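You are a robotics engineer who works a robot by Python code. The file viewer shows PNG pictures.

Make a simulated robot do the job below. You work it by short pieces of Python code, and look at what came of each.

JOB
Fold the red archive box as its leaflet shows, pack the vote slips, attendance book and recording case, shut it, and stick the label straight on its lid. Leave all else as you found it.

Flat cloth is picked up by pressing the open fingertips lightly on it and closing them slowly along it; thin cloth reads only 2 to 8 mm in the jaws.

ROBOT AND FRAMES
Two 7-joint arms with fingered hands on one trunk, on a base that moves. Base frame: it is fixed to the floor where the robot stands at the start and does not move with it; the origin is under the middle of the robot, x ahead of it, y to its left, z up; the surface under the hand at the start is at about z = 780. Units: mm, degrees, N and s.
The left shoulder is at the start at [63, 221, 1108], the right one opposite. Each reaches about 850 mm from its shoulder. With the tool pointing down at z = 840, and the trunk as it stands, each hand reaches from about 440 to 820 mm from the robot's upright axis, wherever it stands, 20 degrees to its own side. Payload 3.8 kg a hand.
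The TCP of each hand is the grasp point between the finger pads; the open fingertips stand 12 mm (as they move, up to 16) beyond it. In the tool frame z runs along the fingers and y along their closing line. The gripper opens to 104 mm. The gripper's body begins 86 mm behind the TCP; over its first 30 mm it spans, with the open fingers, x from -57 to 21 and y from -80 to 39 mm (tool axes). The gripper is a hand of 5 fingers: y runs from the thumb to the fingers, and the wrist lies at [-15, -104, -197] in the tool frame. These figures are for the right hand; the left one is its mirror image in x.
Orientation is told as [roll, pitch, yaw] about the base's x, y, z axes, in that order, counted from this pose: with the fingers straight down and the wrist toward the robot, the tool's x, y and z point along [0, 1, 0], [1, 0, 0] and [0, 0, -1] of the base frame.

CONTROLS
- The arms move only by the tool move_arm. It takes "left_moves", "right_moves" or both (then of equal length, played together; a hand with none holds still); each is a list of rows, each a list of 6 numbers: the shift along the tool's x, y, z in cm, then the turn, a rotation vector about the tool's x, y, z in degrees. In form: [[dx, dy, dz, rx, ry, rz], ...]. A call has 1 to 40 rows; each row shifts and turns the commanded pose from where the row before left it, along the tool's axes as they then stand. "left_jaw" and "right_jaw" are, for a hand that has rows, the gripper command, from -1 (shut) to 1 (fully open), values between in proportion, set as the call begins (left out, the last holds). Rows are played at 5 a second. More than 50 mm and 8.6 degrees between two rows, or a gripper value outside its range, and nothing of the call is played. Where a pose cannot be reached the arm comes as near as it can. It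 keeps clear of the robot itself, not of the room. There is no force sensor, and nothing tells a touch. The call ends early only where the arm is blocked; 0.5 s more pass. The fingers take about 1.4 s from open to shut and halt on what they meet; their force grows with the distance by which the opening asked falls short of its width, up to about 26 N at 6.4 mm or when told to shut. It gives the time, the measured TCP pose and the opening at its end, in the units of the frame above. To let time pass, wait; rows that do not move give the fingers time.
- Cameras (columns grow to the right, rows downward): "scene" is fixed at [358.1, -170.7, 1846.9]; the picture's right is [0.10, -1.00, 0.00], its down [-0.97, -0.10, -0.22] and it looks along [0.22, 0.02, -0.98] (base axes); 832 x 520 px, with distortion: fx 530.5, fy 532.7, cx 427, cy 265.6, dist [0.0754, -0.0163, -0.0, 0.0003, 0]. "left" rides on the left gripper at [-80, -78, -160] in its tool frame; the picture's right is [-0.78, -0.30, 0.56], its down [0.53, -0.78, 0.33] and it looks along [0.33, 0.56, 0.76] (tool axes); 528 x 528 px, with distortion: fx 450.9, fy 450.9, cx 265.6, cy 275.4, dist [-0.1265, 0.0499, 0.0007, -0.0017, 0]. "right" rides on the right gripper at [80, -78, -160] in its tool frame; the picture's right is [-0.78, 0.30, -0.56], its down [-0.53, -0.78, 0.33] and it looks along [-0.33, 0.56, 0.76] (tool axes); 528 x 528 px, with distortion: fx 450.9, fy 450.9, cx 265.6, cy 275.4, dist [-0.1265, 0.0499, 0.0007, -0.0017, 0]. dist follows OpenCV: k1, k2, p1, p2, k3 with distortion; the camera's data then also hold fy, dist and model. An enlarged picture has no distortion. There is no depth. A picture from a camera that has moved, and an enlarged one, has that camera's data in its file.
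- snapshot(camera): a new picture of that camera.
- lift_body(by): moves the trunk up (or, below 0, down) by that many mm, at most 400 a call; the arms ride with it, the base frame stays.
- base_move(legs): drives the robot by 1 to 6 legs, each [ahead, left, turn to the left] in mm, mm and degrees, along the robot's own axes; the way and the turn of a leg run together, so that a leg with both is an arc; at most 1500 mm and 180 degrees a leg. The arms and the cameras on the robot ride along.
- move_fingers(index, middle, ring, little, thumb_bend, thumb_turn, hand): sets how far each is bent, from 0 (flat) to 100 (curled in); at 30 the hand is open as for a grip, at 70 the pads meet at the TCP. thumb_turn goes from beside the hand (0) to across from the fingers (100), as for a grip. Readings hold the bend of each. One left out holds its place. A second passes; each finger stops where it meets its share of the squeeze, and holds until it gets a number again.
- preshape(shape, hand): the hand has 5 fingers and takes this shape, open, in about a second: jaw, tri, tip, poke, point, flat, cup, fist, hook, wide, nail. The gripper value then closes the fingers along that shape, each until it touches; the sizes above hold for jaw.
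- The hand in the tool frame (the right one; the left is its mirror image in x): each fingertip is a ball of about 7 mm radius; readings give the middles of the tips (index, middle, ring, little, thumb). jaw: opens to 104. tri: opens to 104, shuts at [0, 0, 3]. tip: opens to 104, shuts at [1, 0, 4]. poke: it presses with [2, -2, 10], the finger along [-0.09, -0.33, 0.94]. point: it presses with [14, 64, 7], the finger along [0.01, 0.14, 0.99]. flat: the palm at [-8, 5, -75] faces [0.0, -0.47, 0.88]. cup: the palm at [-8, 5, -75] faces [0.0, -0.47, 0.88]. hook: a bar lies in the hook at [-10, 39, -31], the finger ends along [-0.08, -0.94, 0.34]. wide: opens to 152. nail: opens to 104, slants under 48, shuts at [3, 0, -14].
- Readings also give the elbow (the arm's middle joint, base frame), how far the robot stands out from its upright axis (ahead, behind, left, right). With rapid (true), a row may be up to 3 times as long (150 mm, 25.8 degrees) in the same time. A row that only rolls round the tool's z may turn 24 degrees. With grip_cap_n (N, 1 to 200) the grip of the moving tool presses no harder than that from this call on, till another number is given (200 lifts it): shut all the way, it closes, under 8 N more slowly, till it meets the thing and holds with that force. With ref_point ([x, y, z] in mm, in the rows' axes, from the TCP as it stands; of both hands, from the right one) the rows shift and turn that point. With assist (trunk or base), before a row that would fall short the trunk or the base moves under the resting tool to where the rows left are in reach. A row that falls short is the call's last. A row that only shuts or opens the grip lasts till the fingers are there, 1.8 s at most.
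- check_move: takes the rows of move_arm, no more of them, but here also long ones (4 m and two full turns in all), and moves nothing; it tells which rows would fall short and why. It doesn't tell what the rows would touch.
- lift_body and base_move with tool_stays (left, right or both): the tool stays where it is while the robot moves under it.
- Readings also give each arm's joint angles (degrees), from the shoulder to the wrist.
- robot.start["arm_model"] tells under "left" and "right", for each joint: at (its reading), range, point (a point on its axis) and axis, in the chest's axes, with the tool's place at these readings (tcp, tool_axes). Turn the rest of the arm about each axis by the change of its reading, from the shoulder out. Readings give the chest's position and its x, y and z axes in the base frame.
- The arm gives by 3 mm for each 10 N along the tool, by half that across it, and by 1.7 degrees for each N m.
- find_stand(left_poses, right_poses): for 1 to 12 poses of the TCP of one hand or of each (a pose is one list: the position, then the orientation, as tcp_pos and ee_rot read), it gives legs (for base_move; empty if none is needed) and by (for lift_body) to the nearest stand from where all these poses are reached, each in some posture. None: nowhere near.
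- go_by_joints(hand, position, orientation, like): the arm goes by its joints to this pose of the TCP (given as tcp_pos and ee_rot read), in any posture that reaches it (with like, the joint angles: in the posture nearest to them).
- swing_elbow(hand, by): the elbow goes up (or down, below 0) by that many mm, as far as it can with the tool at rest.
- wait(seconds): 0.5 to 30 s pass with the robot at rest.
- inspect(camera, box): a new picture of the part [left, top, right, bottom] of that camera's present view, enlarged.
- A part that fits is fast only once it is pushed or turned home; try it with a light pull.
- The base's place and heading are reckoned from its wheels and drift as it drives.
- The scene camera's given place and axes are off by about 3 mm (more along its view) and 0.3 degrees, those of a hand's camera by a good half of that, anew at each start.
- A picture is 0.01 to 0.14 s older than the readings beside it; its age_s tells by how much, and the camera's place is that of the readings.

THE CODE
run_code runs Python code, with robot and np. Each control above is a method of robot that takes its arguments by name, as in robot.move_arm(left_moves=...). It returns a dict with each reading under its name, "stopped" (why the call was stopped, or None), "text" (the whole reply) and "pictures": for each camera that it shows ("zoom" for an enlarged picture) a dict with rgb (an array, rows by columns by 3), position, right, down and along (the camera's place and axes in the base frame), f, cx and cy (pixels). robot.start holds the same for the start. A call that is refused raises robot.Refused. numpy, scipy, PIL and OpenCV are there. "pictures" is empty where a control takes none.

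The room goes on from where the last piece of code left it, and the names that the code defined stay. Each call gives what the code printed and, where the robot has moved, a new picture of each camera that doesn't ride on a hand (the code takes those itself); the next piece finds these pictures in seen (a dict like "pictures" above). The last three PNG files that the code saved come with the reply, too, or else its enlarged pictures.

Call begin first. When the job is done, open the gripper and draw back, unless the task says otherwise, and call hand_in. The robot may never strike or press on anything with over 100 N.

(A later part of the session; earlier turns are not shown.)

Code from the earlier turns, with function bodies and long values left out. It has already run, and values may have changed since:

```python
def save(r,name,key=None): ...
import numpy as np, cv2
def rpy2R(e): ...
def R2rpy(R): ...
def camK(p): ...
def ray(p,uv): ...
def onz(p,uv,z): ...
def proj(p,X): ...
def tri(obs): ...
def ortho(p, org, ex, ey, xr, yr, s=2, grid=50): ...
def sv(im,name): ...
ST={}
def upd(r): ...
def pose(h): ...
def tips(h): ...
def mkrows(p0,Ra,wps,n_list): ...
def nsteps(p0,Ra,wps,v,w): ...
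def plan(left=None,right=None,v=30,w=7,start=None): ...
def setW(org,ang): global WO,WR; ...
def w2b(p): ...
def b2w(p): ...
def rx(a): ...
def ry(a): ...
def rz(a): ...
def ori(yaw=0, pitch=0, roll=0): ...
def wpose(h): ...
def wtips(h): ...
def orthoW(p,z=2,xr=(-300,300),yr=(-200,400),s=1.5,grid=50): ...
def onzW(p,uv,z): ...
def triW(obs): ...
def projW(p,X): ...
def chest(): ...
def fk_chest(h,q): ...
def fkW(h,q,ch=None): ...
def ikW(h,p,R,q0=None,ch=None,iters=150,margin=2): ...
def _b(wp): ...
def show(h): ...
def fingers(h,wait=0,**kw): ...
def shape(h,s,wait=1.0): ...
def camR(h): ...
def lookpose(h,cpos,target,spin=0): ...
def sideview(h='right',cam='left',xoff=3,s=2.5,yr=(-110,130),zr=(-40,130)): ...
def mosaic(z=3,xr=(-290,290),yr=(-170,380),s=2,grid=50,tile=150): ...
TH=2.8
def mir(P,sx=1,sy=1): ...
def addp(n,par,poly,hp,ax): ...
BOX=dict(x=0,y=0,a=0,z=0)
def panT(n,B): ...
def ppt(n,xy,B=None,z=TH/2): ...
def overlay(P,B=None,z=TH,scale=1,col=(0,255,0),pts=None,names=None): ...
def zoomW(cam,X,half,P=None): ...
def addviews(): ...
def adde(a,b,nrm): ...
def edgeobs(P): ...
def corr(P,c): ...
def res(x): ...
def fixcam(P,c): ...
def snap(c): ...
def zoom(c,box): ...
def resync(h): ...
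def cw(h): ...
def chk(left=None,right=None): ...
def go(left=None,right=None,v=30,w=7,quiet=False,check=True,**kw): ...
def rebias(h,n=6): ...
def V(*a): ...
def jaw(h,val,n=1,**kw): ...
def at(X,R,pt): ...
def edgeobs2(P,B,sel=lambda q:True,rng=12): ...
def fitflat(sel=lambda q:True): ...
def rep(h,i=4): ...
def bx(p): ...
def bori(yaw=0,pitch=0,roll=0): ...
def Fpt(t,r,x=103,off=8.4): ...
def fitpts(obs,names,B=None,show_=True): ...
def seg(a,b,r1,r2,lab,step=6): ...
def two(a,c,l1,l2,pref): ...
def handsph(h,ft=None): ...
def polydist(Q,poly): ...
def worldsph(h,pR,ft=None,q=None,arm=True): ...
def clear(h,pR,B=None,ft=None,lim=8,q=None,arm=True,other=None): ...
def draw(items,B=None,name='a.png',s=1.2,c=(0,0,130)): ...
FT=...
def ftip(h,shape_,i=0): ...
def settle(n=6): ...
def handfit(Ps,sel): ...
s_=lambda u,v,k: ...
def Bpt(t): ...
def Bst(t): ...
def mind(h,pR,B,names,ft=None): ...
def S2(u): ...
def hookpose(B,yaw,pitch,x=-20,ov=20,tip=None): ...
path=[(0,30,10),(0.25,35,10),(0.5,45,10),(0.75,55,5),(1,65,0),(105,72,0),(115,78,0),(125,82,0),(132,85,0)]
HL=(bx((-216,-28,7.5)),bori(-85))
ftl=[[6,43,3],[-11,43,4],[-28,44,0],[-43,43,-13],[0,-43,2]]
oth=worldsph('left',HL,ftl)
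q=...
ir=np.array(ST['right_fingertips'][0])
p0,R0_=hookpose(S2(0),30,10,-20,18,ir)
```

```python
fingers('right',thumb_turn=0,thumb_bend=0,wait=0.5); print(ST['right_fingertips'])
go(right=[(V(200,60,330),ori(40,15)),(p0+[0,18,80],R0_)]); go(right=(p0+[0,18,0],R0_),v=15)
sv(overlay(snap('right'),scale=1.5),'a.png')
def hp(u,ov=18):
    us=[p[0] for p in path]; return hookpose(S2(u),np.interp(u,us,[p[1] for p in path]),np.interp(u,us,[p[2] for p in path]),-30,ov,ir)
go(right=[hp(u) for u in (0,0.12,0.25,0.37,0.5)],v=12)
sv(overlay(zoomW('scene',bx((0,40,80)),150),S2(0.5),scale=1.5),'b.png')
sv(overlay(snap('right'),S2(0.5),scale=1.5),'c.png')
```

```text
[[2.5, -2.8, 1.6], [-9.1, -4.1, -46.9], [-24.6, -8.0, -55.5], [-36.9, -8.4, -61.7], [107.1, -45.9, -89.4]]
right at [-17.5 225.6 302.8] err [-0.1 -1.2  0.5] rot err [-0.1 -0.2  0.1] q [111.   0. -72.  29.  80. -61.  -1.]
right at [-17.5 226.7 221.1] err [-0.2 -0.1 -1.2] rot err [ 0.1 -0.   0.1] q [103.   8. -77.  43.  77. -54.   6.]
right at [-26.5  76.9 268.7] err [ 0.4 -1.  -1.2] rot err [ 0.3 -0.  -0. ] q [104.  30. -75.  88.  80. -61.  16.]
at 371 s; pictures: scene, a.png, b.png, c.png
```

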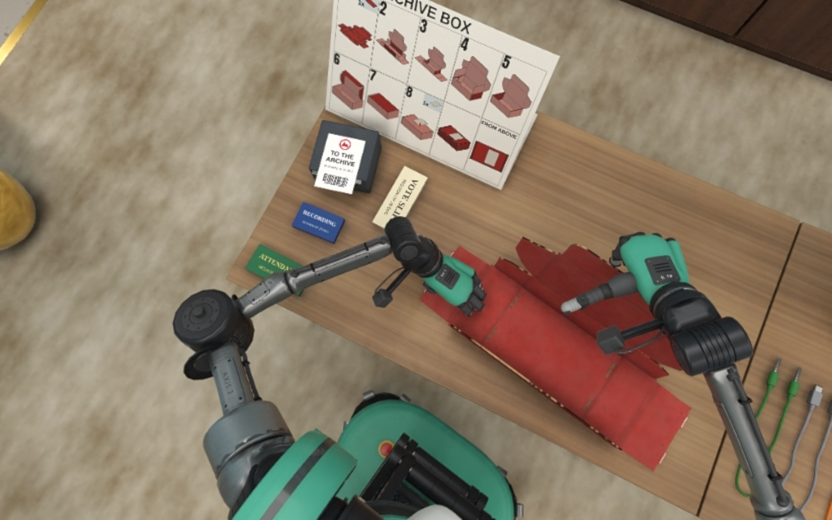

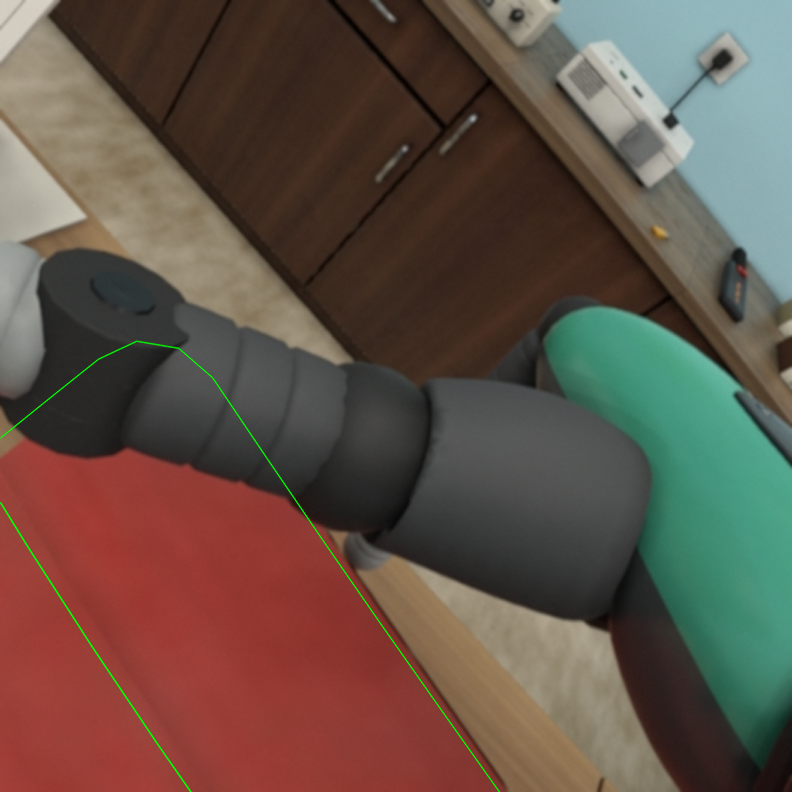

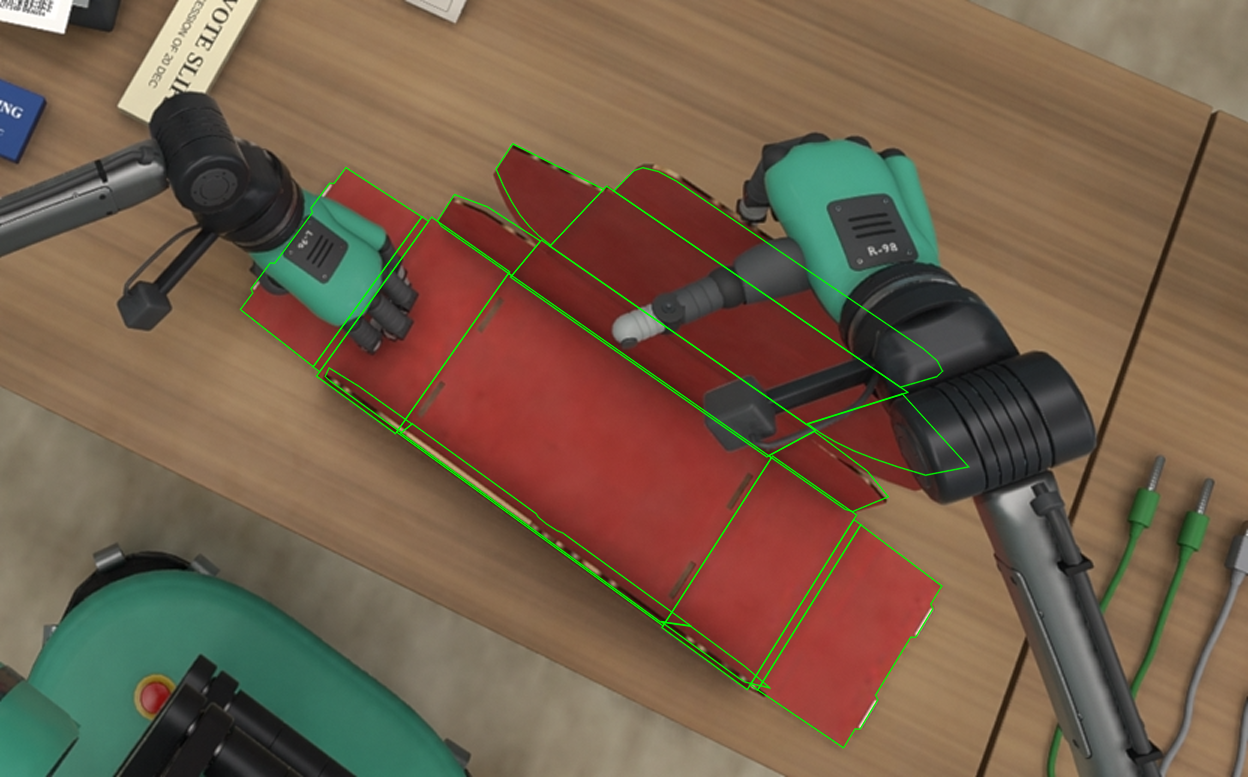

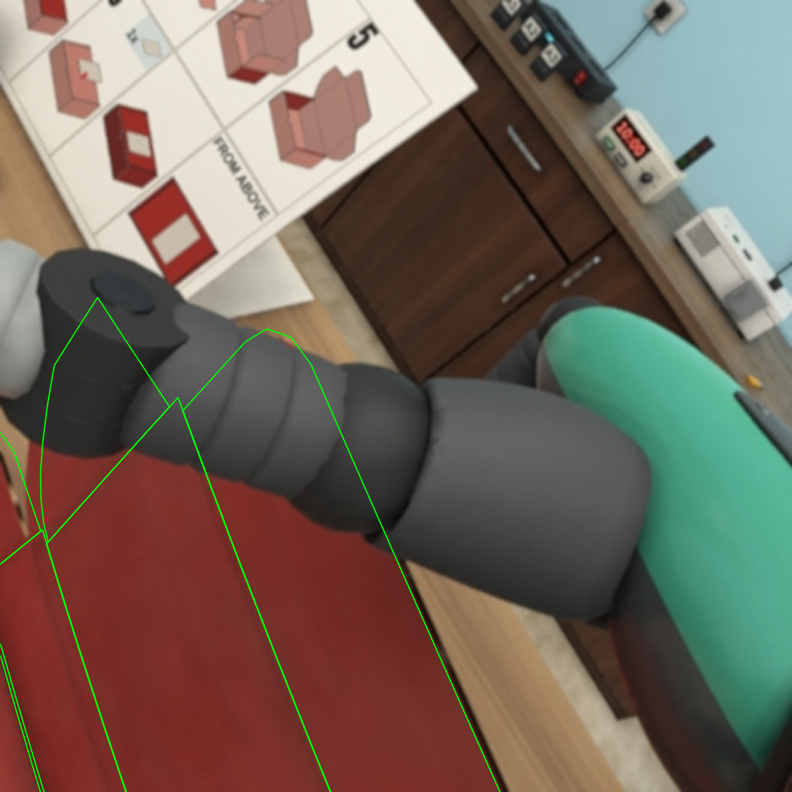

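```python
go(right=[hp(u,20) for u in (0.62,0.75,0.87,1,100,105,110,115)],v=12)
Zs=zoomW('scene',bx((0,-20,60)),120); sv(overlay(Zs,S2(115),scale=1.5),'b.png')
Pl=snap('left'); sv(overlay(Pl,S2(115),scale=2),'c.png')
```

```text
right at [ -30.6 -134.6  203.6] err [0.5 0.3 1.3] rot err [-0.1 -0.2 -0.2] q [ 97.  41. -73. 122.  93. -67.   4.]
at 376 s; pictures: scene, b.png, c.png
```

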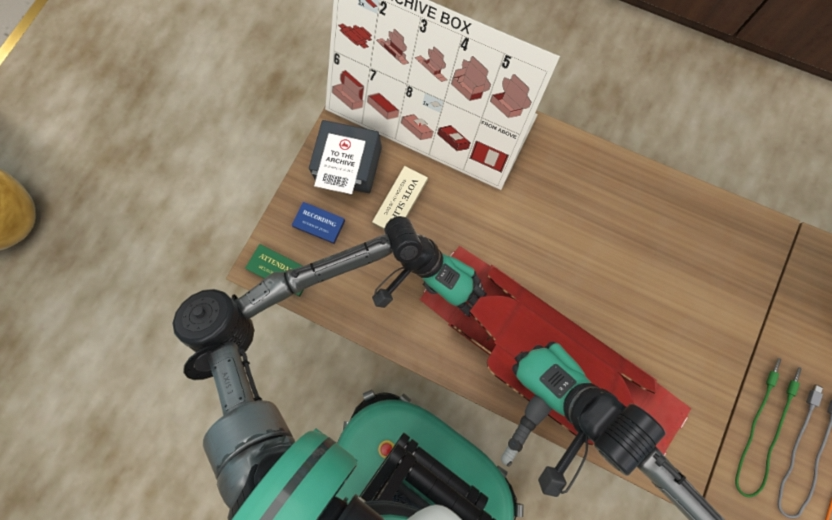

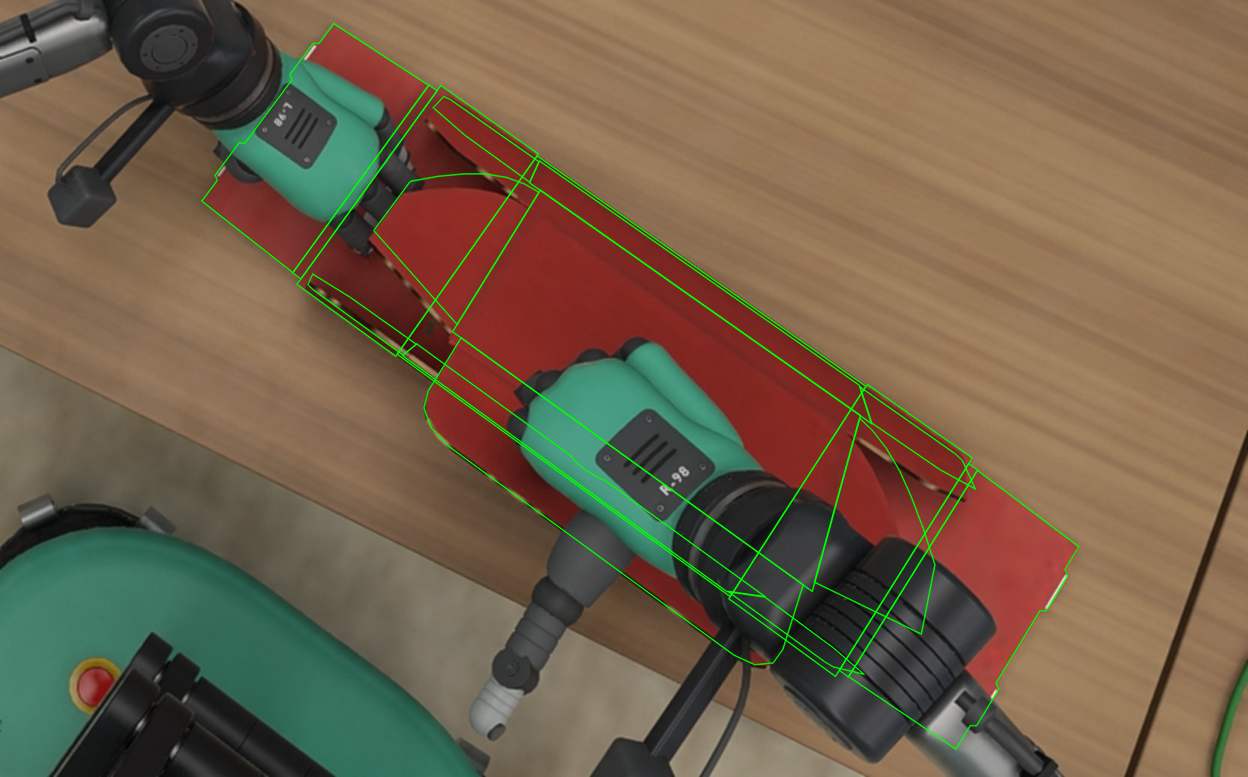

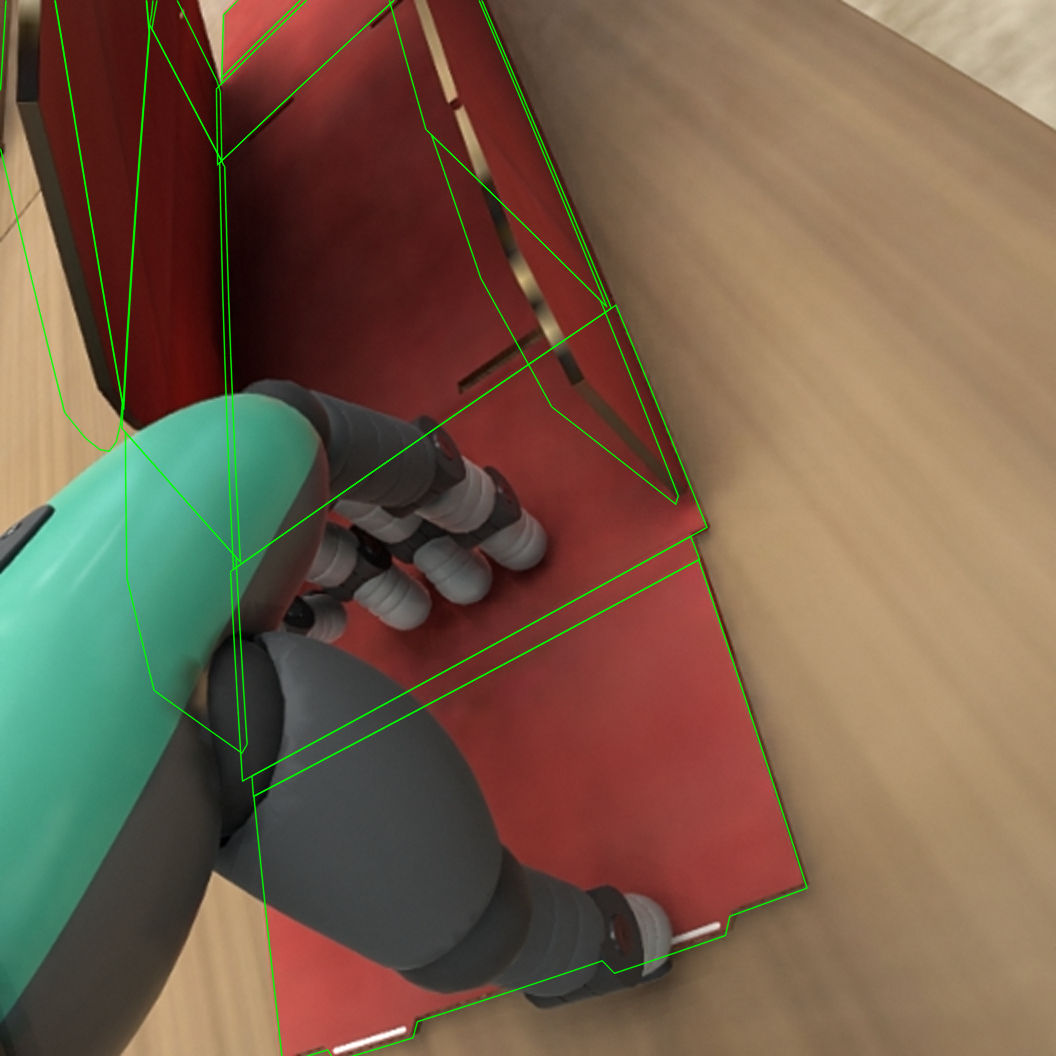

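```python
o=fitpts([(Zs,s_(426,121,1.5),'eBL',(-187.2,130.5),1.4),(Zs,s_(519,198,1.5),'B',(-116.3,146.5),1.4),(Zs,s_(966,500,1.5),'eBR',(187.2,130.5),1.4),(Zs,s_(857,438,1.5),'B',(116.3,146.5),1.4)],['B'],S2(115))
o=fitpts([(Pl,s_(577,381,2),'eFL',(-187.2,-130.5),1.4),(Pl,s_(516,263,2),'eFL',(-162,-143.3),1.4),(Pl,s_(455,104,2),'F',(-116.3,-146.5),1.4)],['F'])
def relpose(t,yaw):
    return hookpose({**BOX,'B':t,'lid':0,'T':0},yaw,5,-30,20,ir)
go(right=[hp(105,20),hp(1,20),relpose(105,58),relpose(95,52),relpose(85,45),relpose(74,40)],v=14); upd(robot.wait(seconds=1))
Zs=zoomW('scene',bx((0,20,60)),120); sv(overlay(Zs,{**BOX,'B':86,'lid':0,'F':87},z=1.4,scale=1.5),'b.png')
Pl=snap('left'); sv(overlay(Pl,{**BOX,'B':86,'lid':0,'F':87},z=1.4,scale=2),'c.png')
```

```text
{'B': 125.9} res mm [-0.9 -1.2 -0.8 -0.2 -1.  -0.3  0.3 -0.2]
{'F': 86.3} res mm [ 0.6  1.2 -0.7 -1.6  1.   1.7]
right at [-27.1 125.7 258.1] err [-0.8  0.9 -0.4] rot err [-0.4 -0.1  0.1] q [105.  20. -76.  71.  81. -65.  12.]
at 382 s; pictures: scene, b.png, c.png
```

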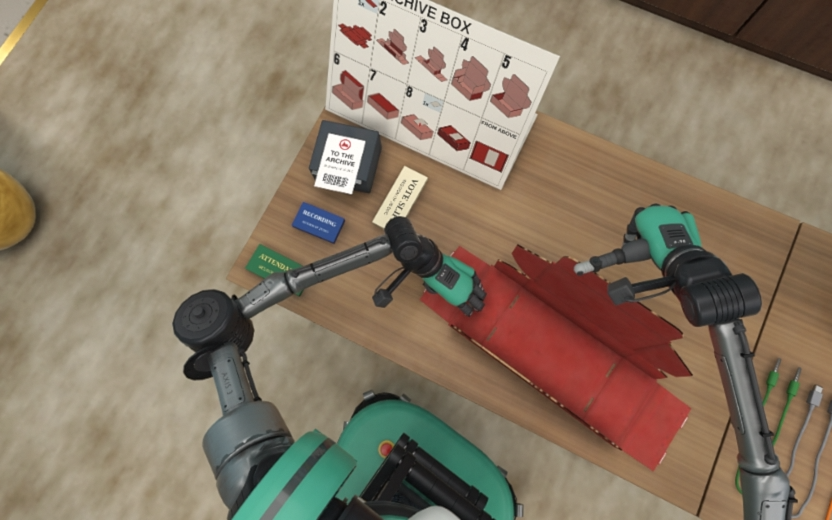

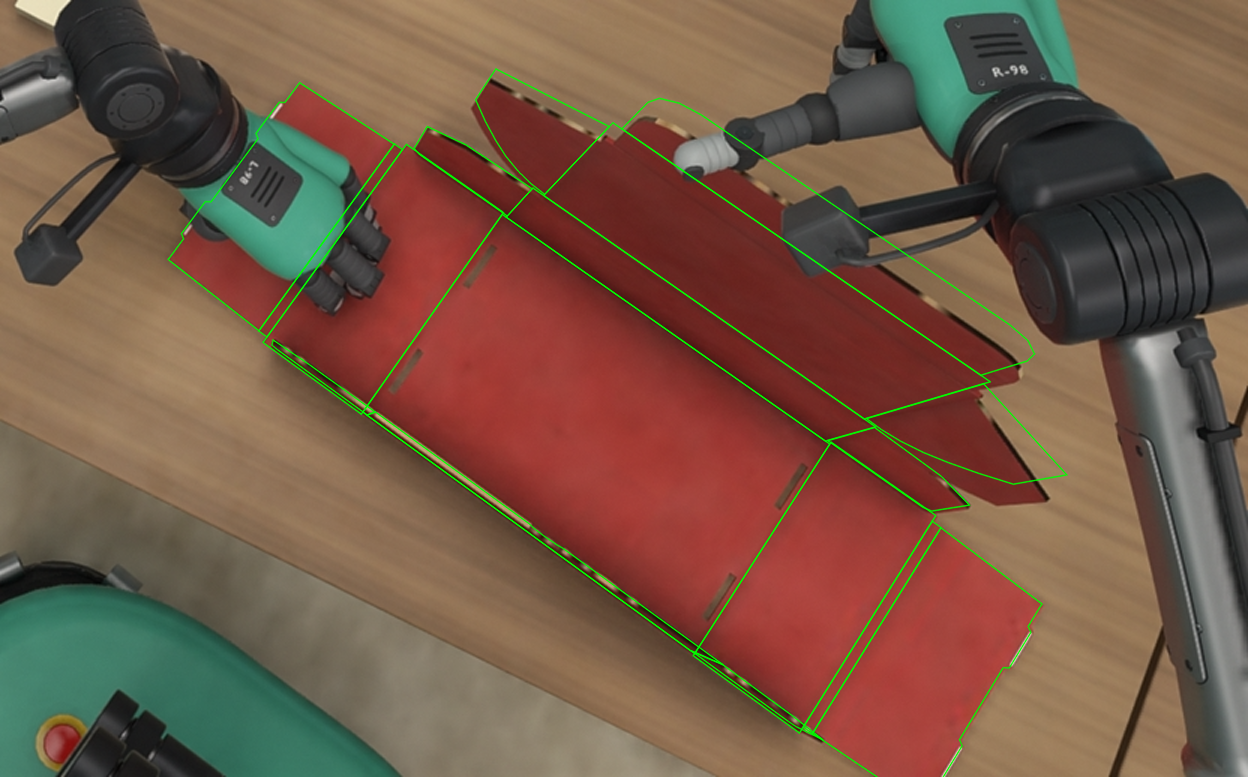

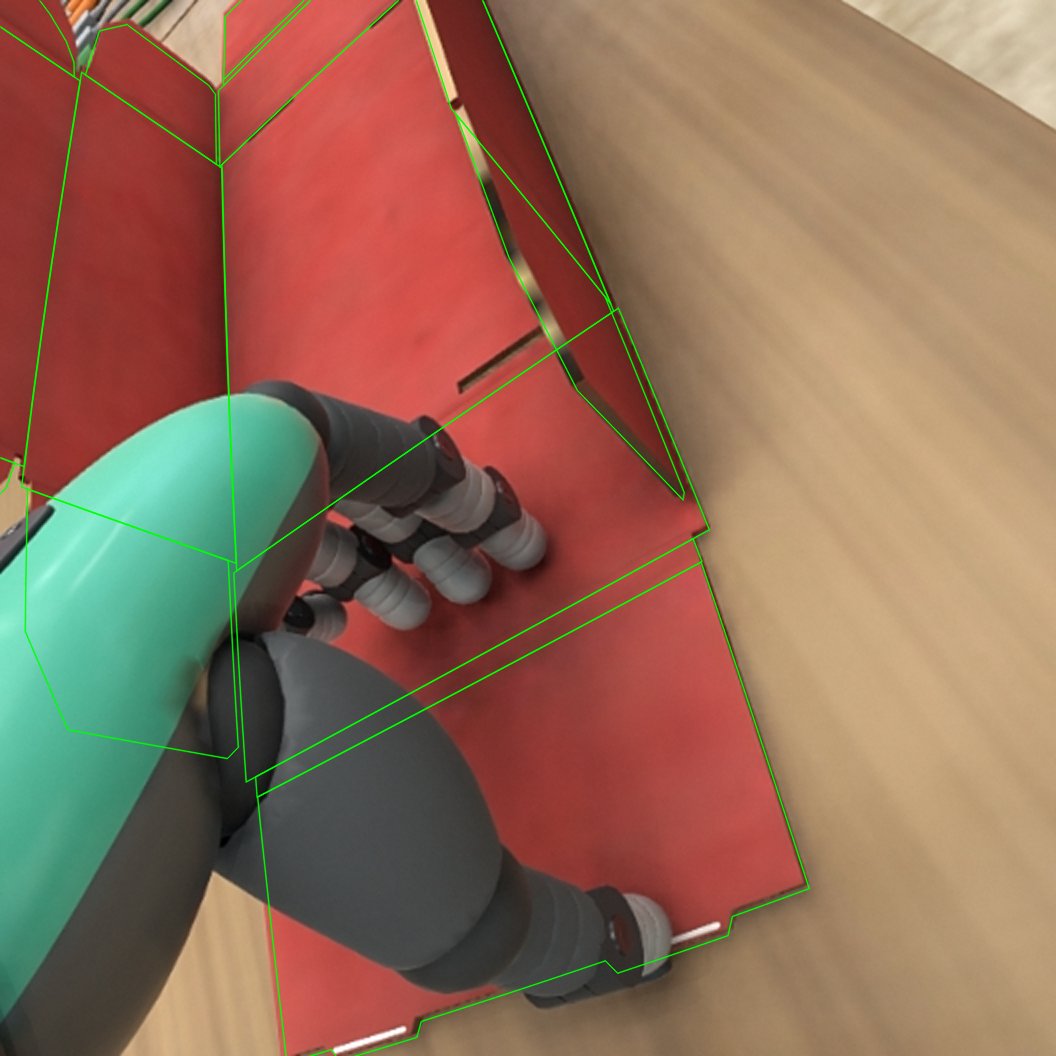

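```python
go(right=[relpose(85,45),relpose(95,52),relpose(105,58),hp(1,20),hp(105,20),hp(112,20),hp(117,20),hp(120,20)],v=14)
go(right=[hp(112,20),hp(105,20),hp(1,20),relpose(105,58),relpose(95,52),relpose(85,45),relpose(78,42)],v=14); upd(robot.wait(seconds=1))
p_,R_=cw('right'); go(right=[(p_+[0,0,50],R_),(V(200,-20,320),ori(45,10)),(V(260,-80,200),ori(30,10))])
Zs=zoomW('scene',bx((0,20,60)),120); sv(overlay(Zs,{**BOX,'B':90,'lid':3,'F':86.5,'DR':20},z=1.4,scale=1.5),'b.png')
Pr=snap('right'); sv(overlay(Pr,{**BOX,'B':90,'lid':3,'F':86.5,'DR':20},z=1.4,scale=2),'c.png')
```

```text
right at [ -31.3 -151.9  186.1] err [0.1 0.7 0.7] rot err [ 0.3 -0.1 -0.1] q [ 96.  42. -75. 125.  91. -65.   4.]
right at [-26.4 104.9 262.5] err [ 0.2 -0.6 -0.9] rot err [-0.2 -0.2 -0. ] q [106.  23. -76.  76.  81. -66.  13.]
right at [257.5 -78.5 199.7] err [-2.5  1.5 -0.3] rot err [-0.   0.1  0.2] q [ 88.  98. -68. 133.  92. -49.   7.]
at 397 s; pictures: scene, b.png, c.png
```

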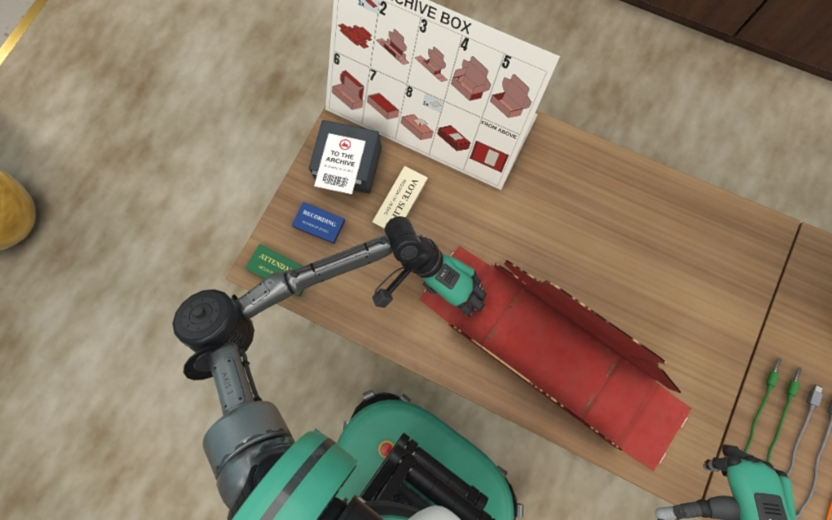

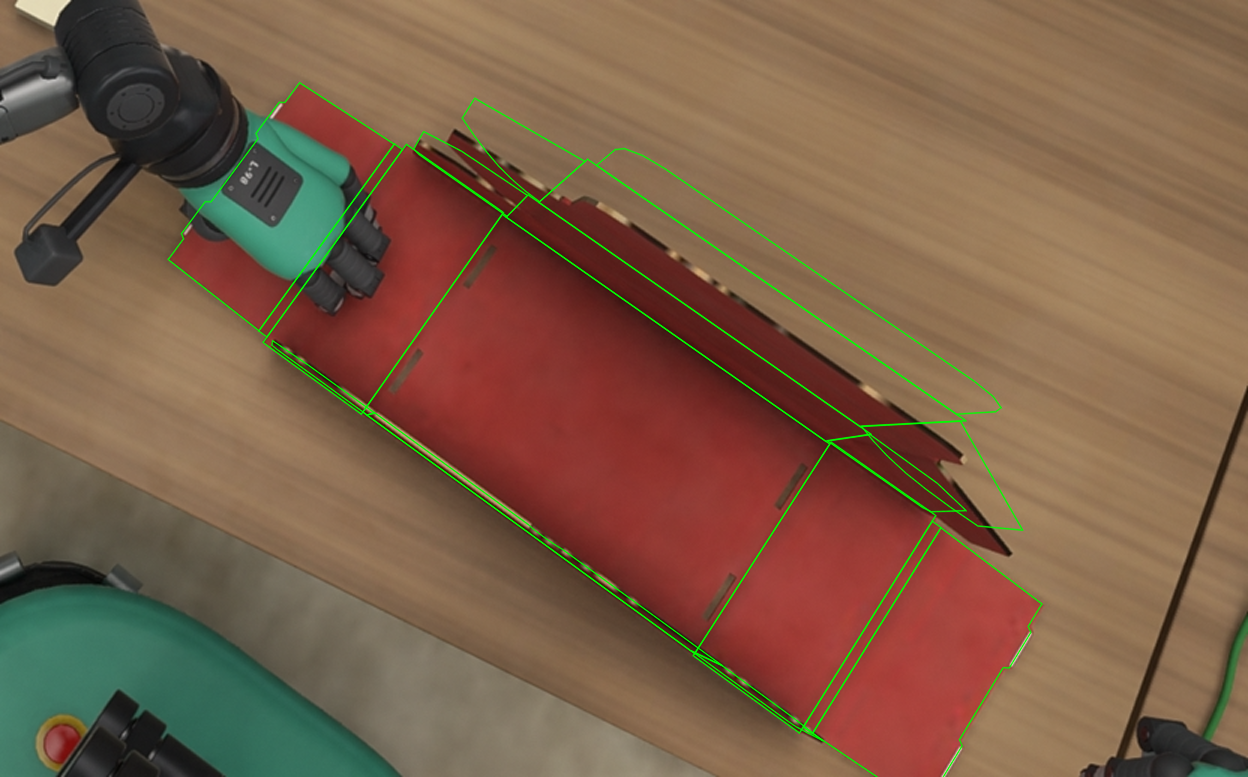

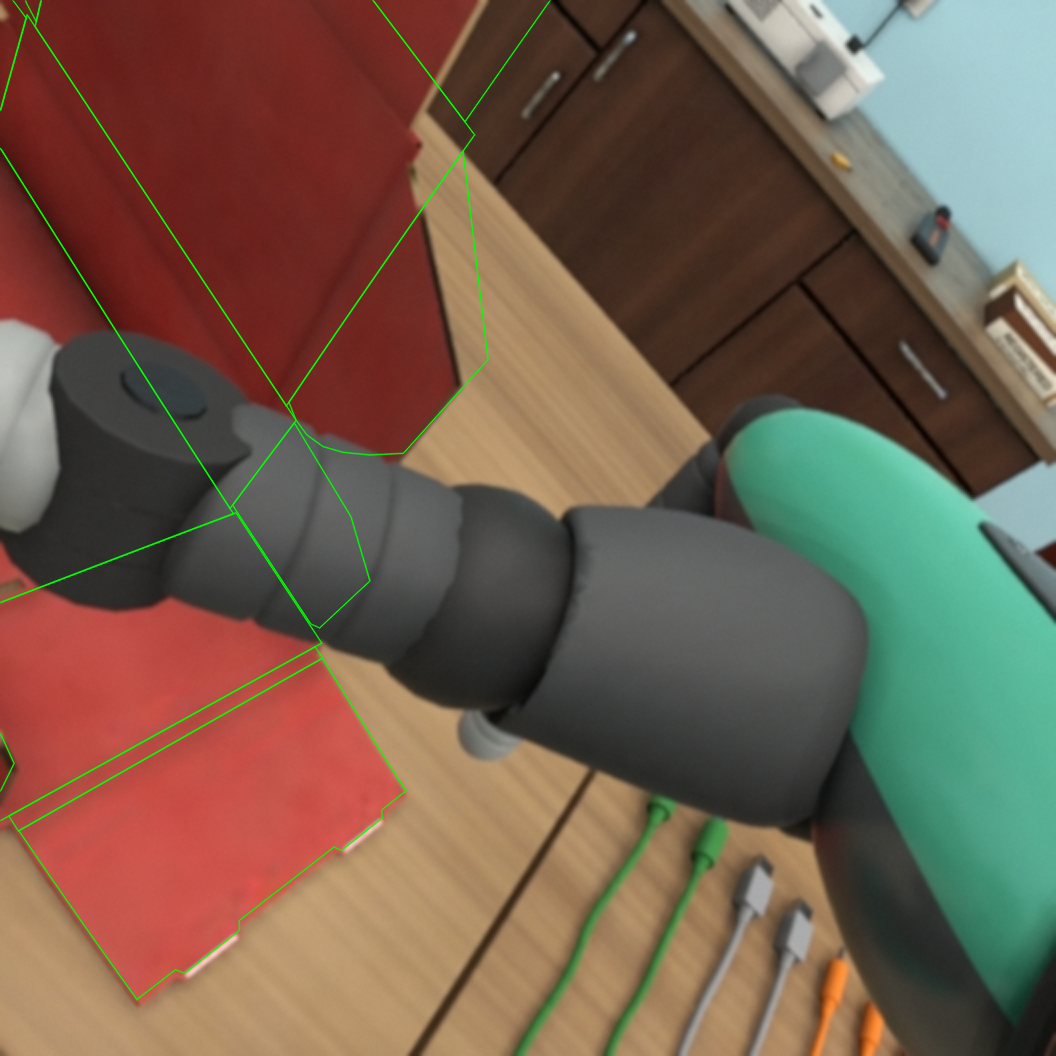

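```python
o=fitpts([(Zs,s_(420,143,1.5),'eBL',(-187.2,130.5),1.4),(Zs,s_(453,131,1.5),'DL',(-172,267),1.4),(Zs,s_(1010,553,1.5),'DR',(172,267),1.4),(Zs,s_(941,462,1.5),'lid',(108.8,296.3),1.4),(Pr,s_(419,148,2),'lid',(108.8,296.3),1.4),(Pr,s_(461,385,2),'DR',(172,267),1.4)],['B','lid','DR'],{**BOX,'B':95,'lid':3,'DR':20})
BOX.update(o); BOX['F']=86.5
upd(robot.wait(seconds=20))
Z2=zoomW('scene',bx((0,20,60)),120); sv(overlay(Z2,z=1.4,scale=1.5),'b.png')
```

```text
{'B': 97.0, 'lid': 1.9, 'DR': 12.4} res mm [-2.  -1.8 -1.  -0.4  0.4  0.5 -1.5 -0.5  0.  -3.2 -0.2 -1.9]
at 417 s; pictures: scene, b.png
```

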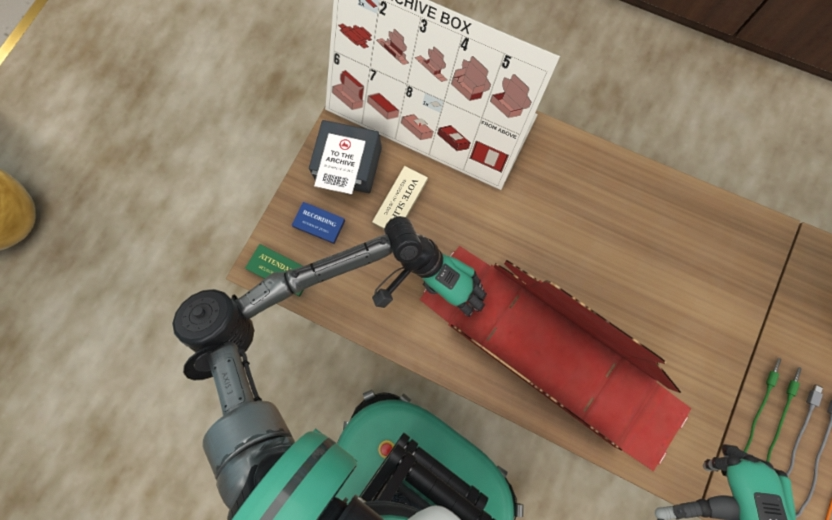

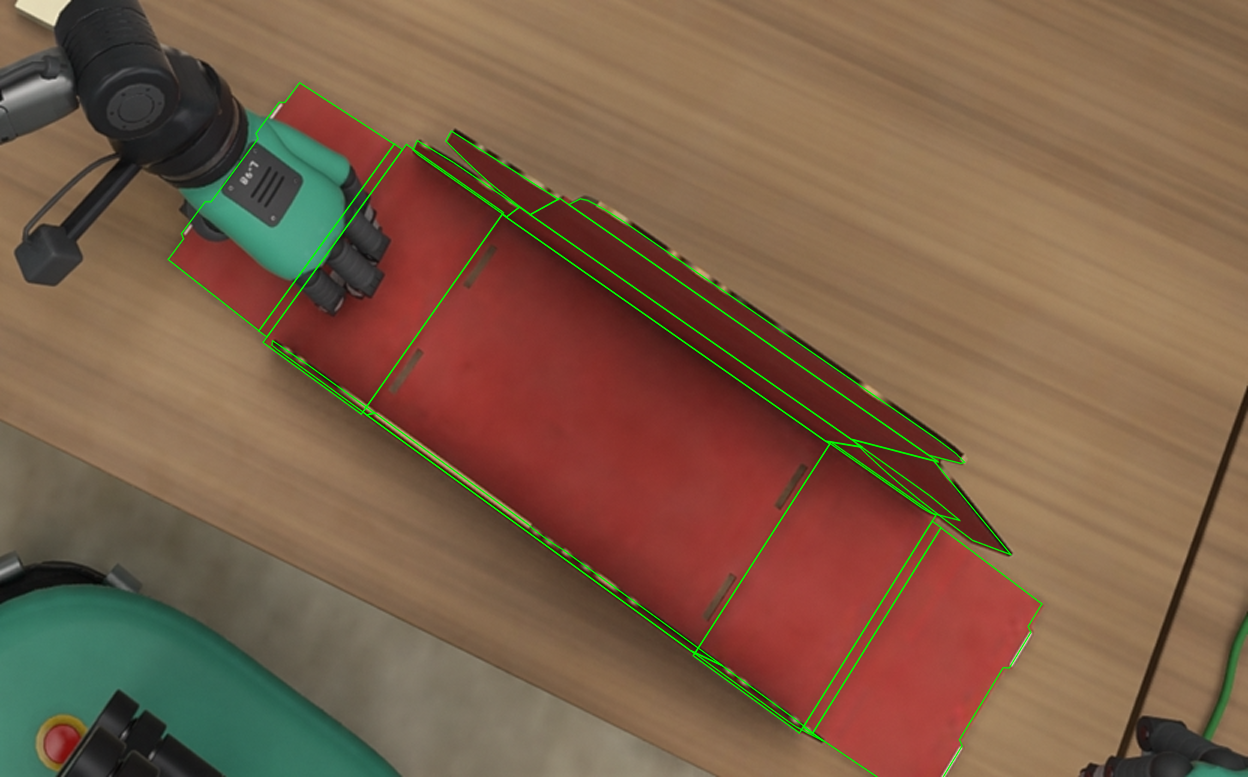

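```python
def pushpose(B,yaw=70,x=-20,ov=18):
    R=bori(yaw,0); E=ppt('T',(x,363),B); u=E-ppt('T',(x,353),B); u/=np.linalg.norm(u)
    return at(ppt('T',(x,363-ov),B,TH+9),R,ir)
def S3(t): return {**BOX,'B':t,'lid':2+(t-97)*0.4}
for t in (101,97,90,80,70): print(clear('right',pushpose(S3(t)),S3(t)))
p_,R_=pushpose(S3(102))
go(right=[(V(150,-90,310),ori(60,0)),(p_+[0,0,45],R_),(p_,R_)])
go(right=[pushpose(S3(t)) for t in (97,90,83,76)],v=12)
go(right=[pushpose(S3(t)) for t in (83,90,97,102)],v=12); upd(robot.wait(seconds=1))
Z2=zoomW('scene',bx((0,20,60)),120); sv(overlay(Z2,z=1.4,scale=1.5),'b.png')
```

```text
T/index2:-4 T/index3:-3 T/middle2:4 T/middle3:4  q[99, 33, -67, 100, 94, -75, -2]
T/index2:-2 T/index3:-1 T/middle2:3 T/middle3:3  q[100, 31, -67, 94, 95, -76, -6]
T/index2:1 T/index3:1 T/middle2:4 T/middle3:4  q[101, 26, -67, 82, 96, -77, -13]
T/index3:2 T/index2:5 T/middle2:7 T/middle3:7  q[103, 17, -68, 61, 96, -78, -25]
T/index3:2  q[106, 3, -67, 30, 98, -78, -43]
right at [-20.4 -40.6 259.9] err [-0.6  0.2 -0.5] rot err [-0.1  0.  -0. ] q [102.  35. -70. 101.  96. -73.  -2.]
right at [-18.9 115.9 261.9] err [-0.6  1.   0.3] rot err [-0.1  0.  -0. ] q [104.  13. -69.  51.  98. -77. -31.]
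right at [-20.2 -41.6 259.5] err [-0.4 -0.7 -0.9] rot err [ 0.  0. -0.] q [104.  35. -72. 102.  97. -72.  -1.]
at 428 s; pictures: scene, b.png
```

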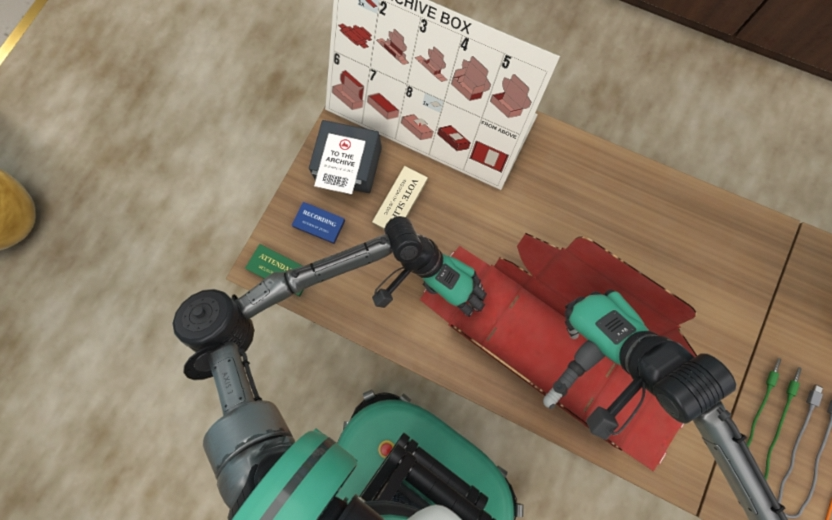

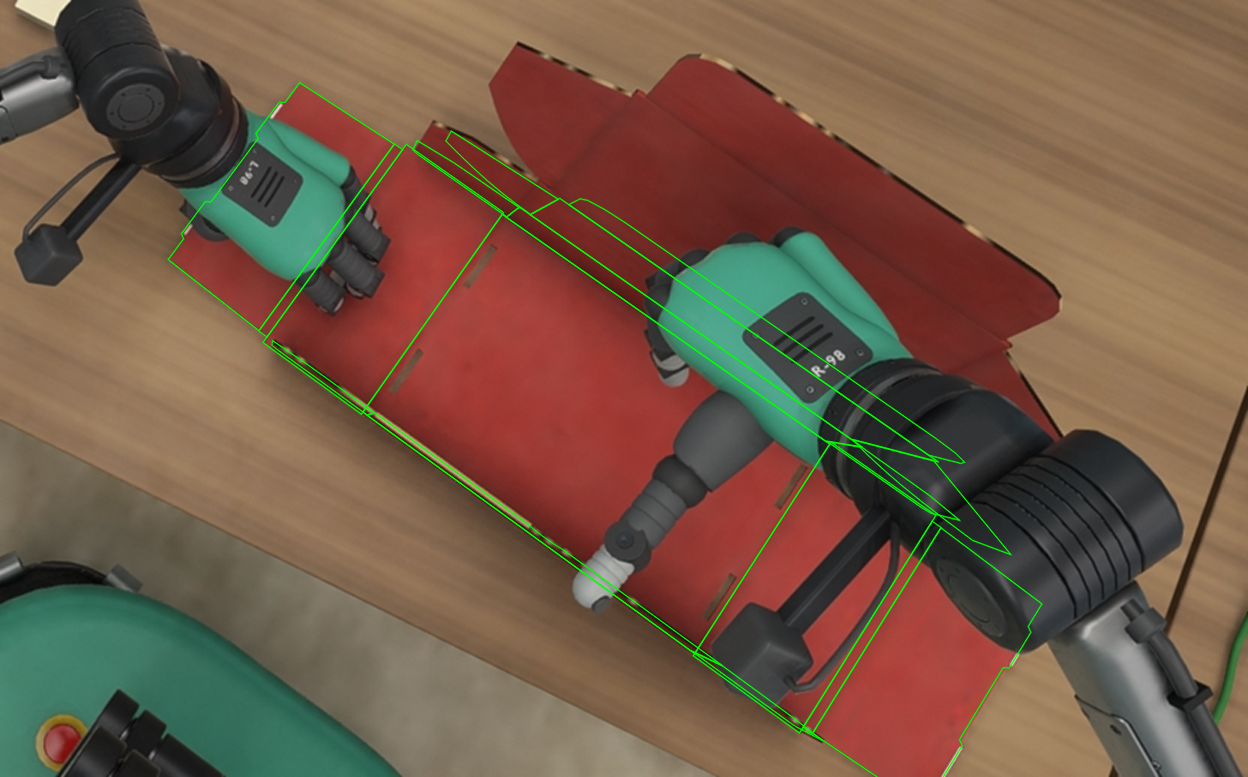

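```python
o=fitpts([(Z2,s_(433,122,1.5),'eBL',(-187.2,130.5),1.4),(Z2,s_(518,43,1.5),'DL',(-172,267),1.4),(Z2,s_(1010,345,1.5),'lid',(108.8,296.3),1.4),(Z2,s_(638,91,1.5),'lid',(-108.8,296.3),1.4)],['B','lid'],BOX); BOX.update(o)
p_,R_=cw('right'); p1,R1=relpose(72,40)
go(right=[(p_+[0,0,60],R_),(p1+[0,0,70],R1)]); go(right=(p1,R1),v=15)
go(right=[relpose(78,42),relpose(85,45),relpose(95,52),relpose(105,58),hp(1,20),hp(105,20),hp(112,20),hp(117,20)],v=14)
Zs=zoomW('scene',bx((0,-20,60)),120); sv(overlay(Zs,{**S2(115),'B':129,'lid':10},z=1.4,scale=1.5),'a.png')
go(right=[hp(112,20),hp(105,20),hp(1,20),relpose(105,58),relpose(95,52),relpose(85,45),relpose(78,42)],v=14); upd(robot.wait(seconds=1))
p_,R_=cw('right'); go(right=[(p_+[0,0,50],R_),(V(200,-20,320),ori(45,10)),(V(260,-80,200),ori(30,10))])
Z2=zoomW('scene',bx((0,20,60)),120); sv(overlay(Z2,{**BOX,'B':90,'lid':2},z=1.4,scale=1.5),'b.png')
```

```text
{'B': 81.3, 'lid': -1.6} res mm [-1.3 -1.  -1.7 -0.8  0.3 -0.  -1.4 -1. ]
right at [-28.4 135.7 325. ] err [-2.2  1.2 -0.5] rot err [-0.2 -0.1  0.2] q [114.  15. -76.  60.  87. -70.   7.]
right at [-27.4 134.7 254.6] err [-1.2  0.3 -0.9] rot err [ 0.1 -0.1  0.1] q [107.  20. -79.  68.  83. -63.  11.]
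right at [ -31.8 -142.1  196.9] err [-0.5  0.   1.2] rot err [ 0.2 -0.1 -0. ] q [ 98.  42. -76. 123.  93. -65.   4.]
right at [-27.  106.1 263.7] err [-0.4  0.6  0.3] rot err [-0.2  0.2  0. ] q [107.  24. -78.  76.  83. -64.  13.]
right at [258.2 -77.5 198.7] err [-1.8  2.5 -1.3] rot err [ 0.1 -0.2  0.1] q [ 90.  98. -69. 133.  93. -50.   7.]
at 447 s; pictures: scene, a.png, b.png
```

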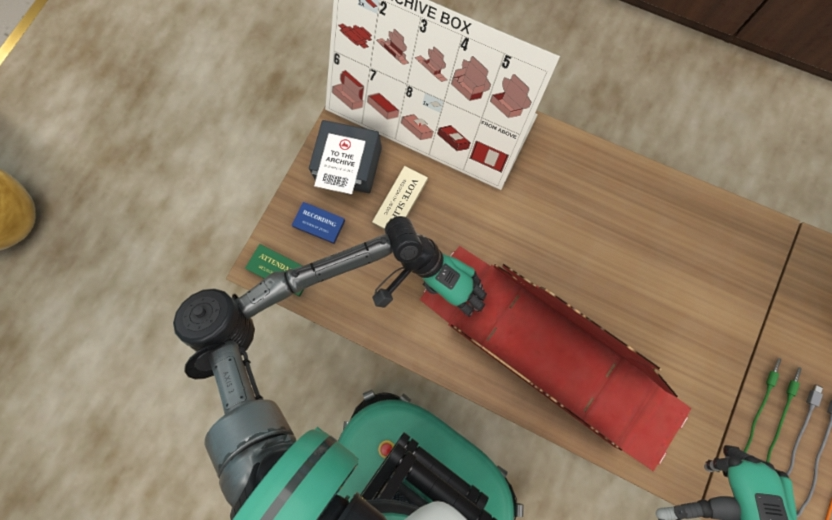

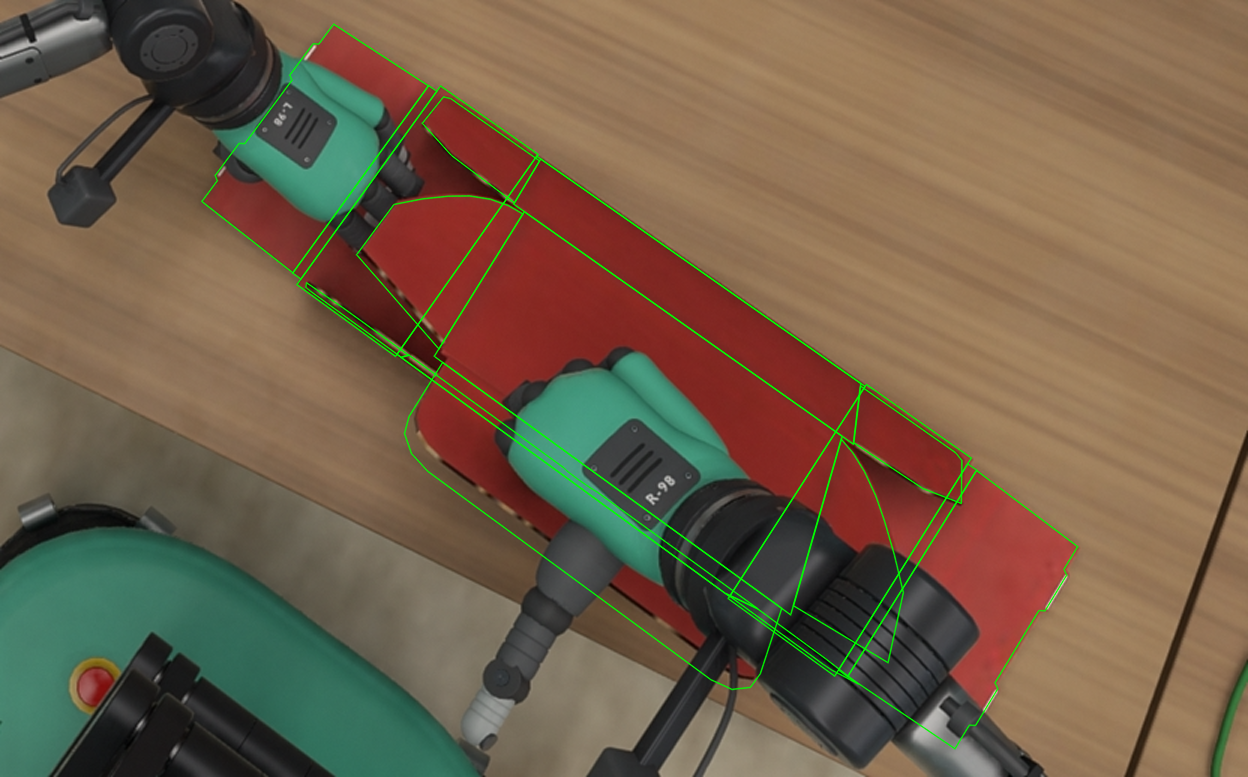

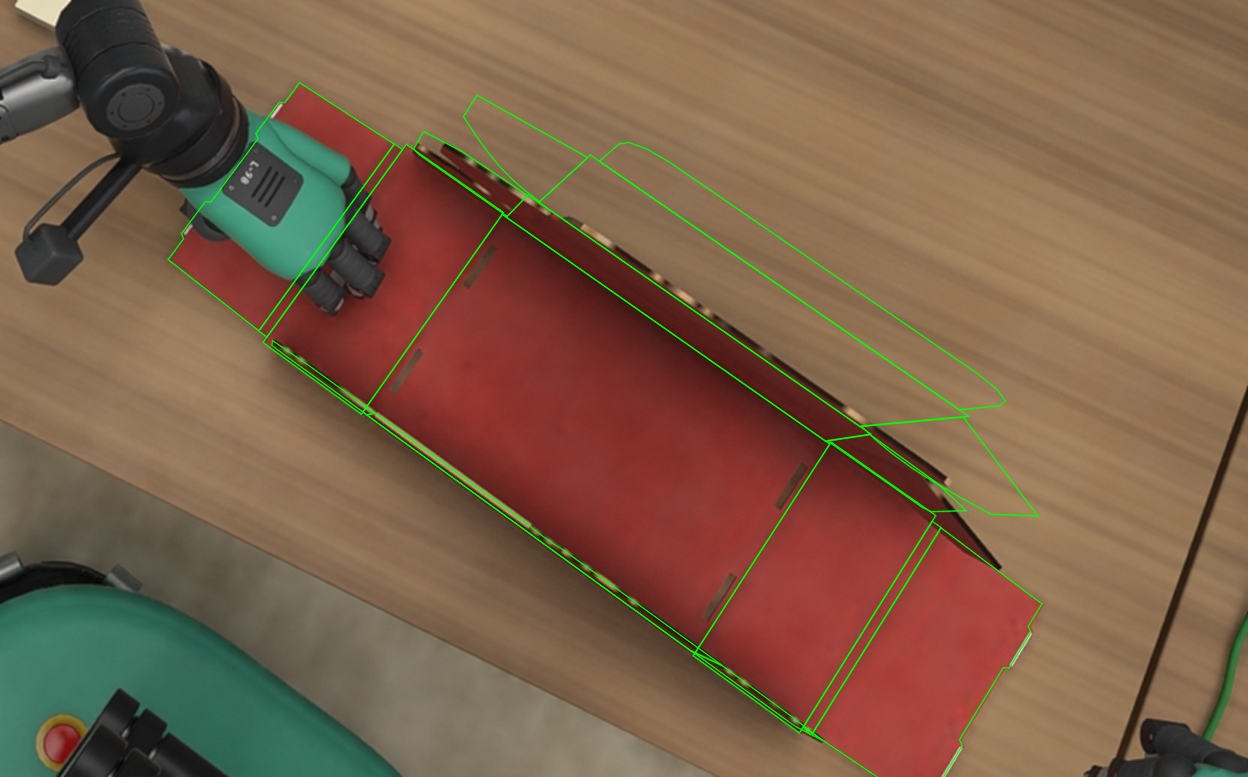

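```python
p_,R_=pushpose(S3(106))
go(right=[(V(150,-90,310),ori(60,0)),(p_+[0,0,45],R_),(p_,R_)])
go(right=[pushpose(S3(t)) for t in (100,95,90,86)],v=10)
go(right=[pushpose(S3(t)) for t in (90,95,100)],v=10); upd(robot.wait(seconds=1))
p_,R_=cw('right'); go(right=[(p_+[0,-20,50],R_),(V(200,-60,320),ori(45,10)),(V(260,-80,200),ori(30,10))])
Z2=zoomW('scene',bx((0,20,60)),120); sv(overlay(Z2,{**BOX,'B':91,'lid':0},z=1.4,scale=1.5),'b.png')
```

```text
right at [-22.9 -62.9 249.7] err [-2.8  0.7 -2.3] rot err [-0.2  0.1  0.1] q [104.  37. -73. 107.  97. -70.   2.]
right at [-20.3  56.  271.1] err [-1.4  0.8 -1.1] rot err [-0.3  0.1  0.1] q [105.  24. -72.  74. 100. -75. -18.]
right at [-19.2 -29.9 261.8] err [ 0.5 -0.7 -2. ] rot err [ 0.   0.  -0.1] q [104.  34. -72.  98.  98. -72.  -4.]
right at [260.4 -80.  200.2] err [ 0.4 -0.   0.2] rot err [0.2 0.2 0.3] q [ 88.  99. -68. 133.  93. -48.   6.]
at 461 s; pictures: scene, b.png
```

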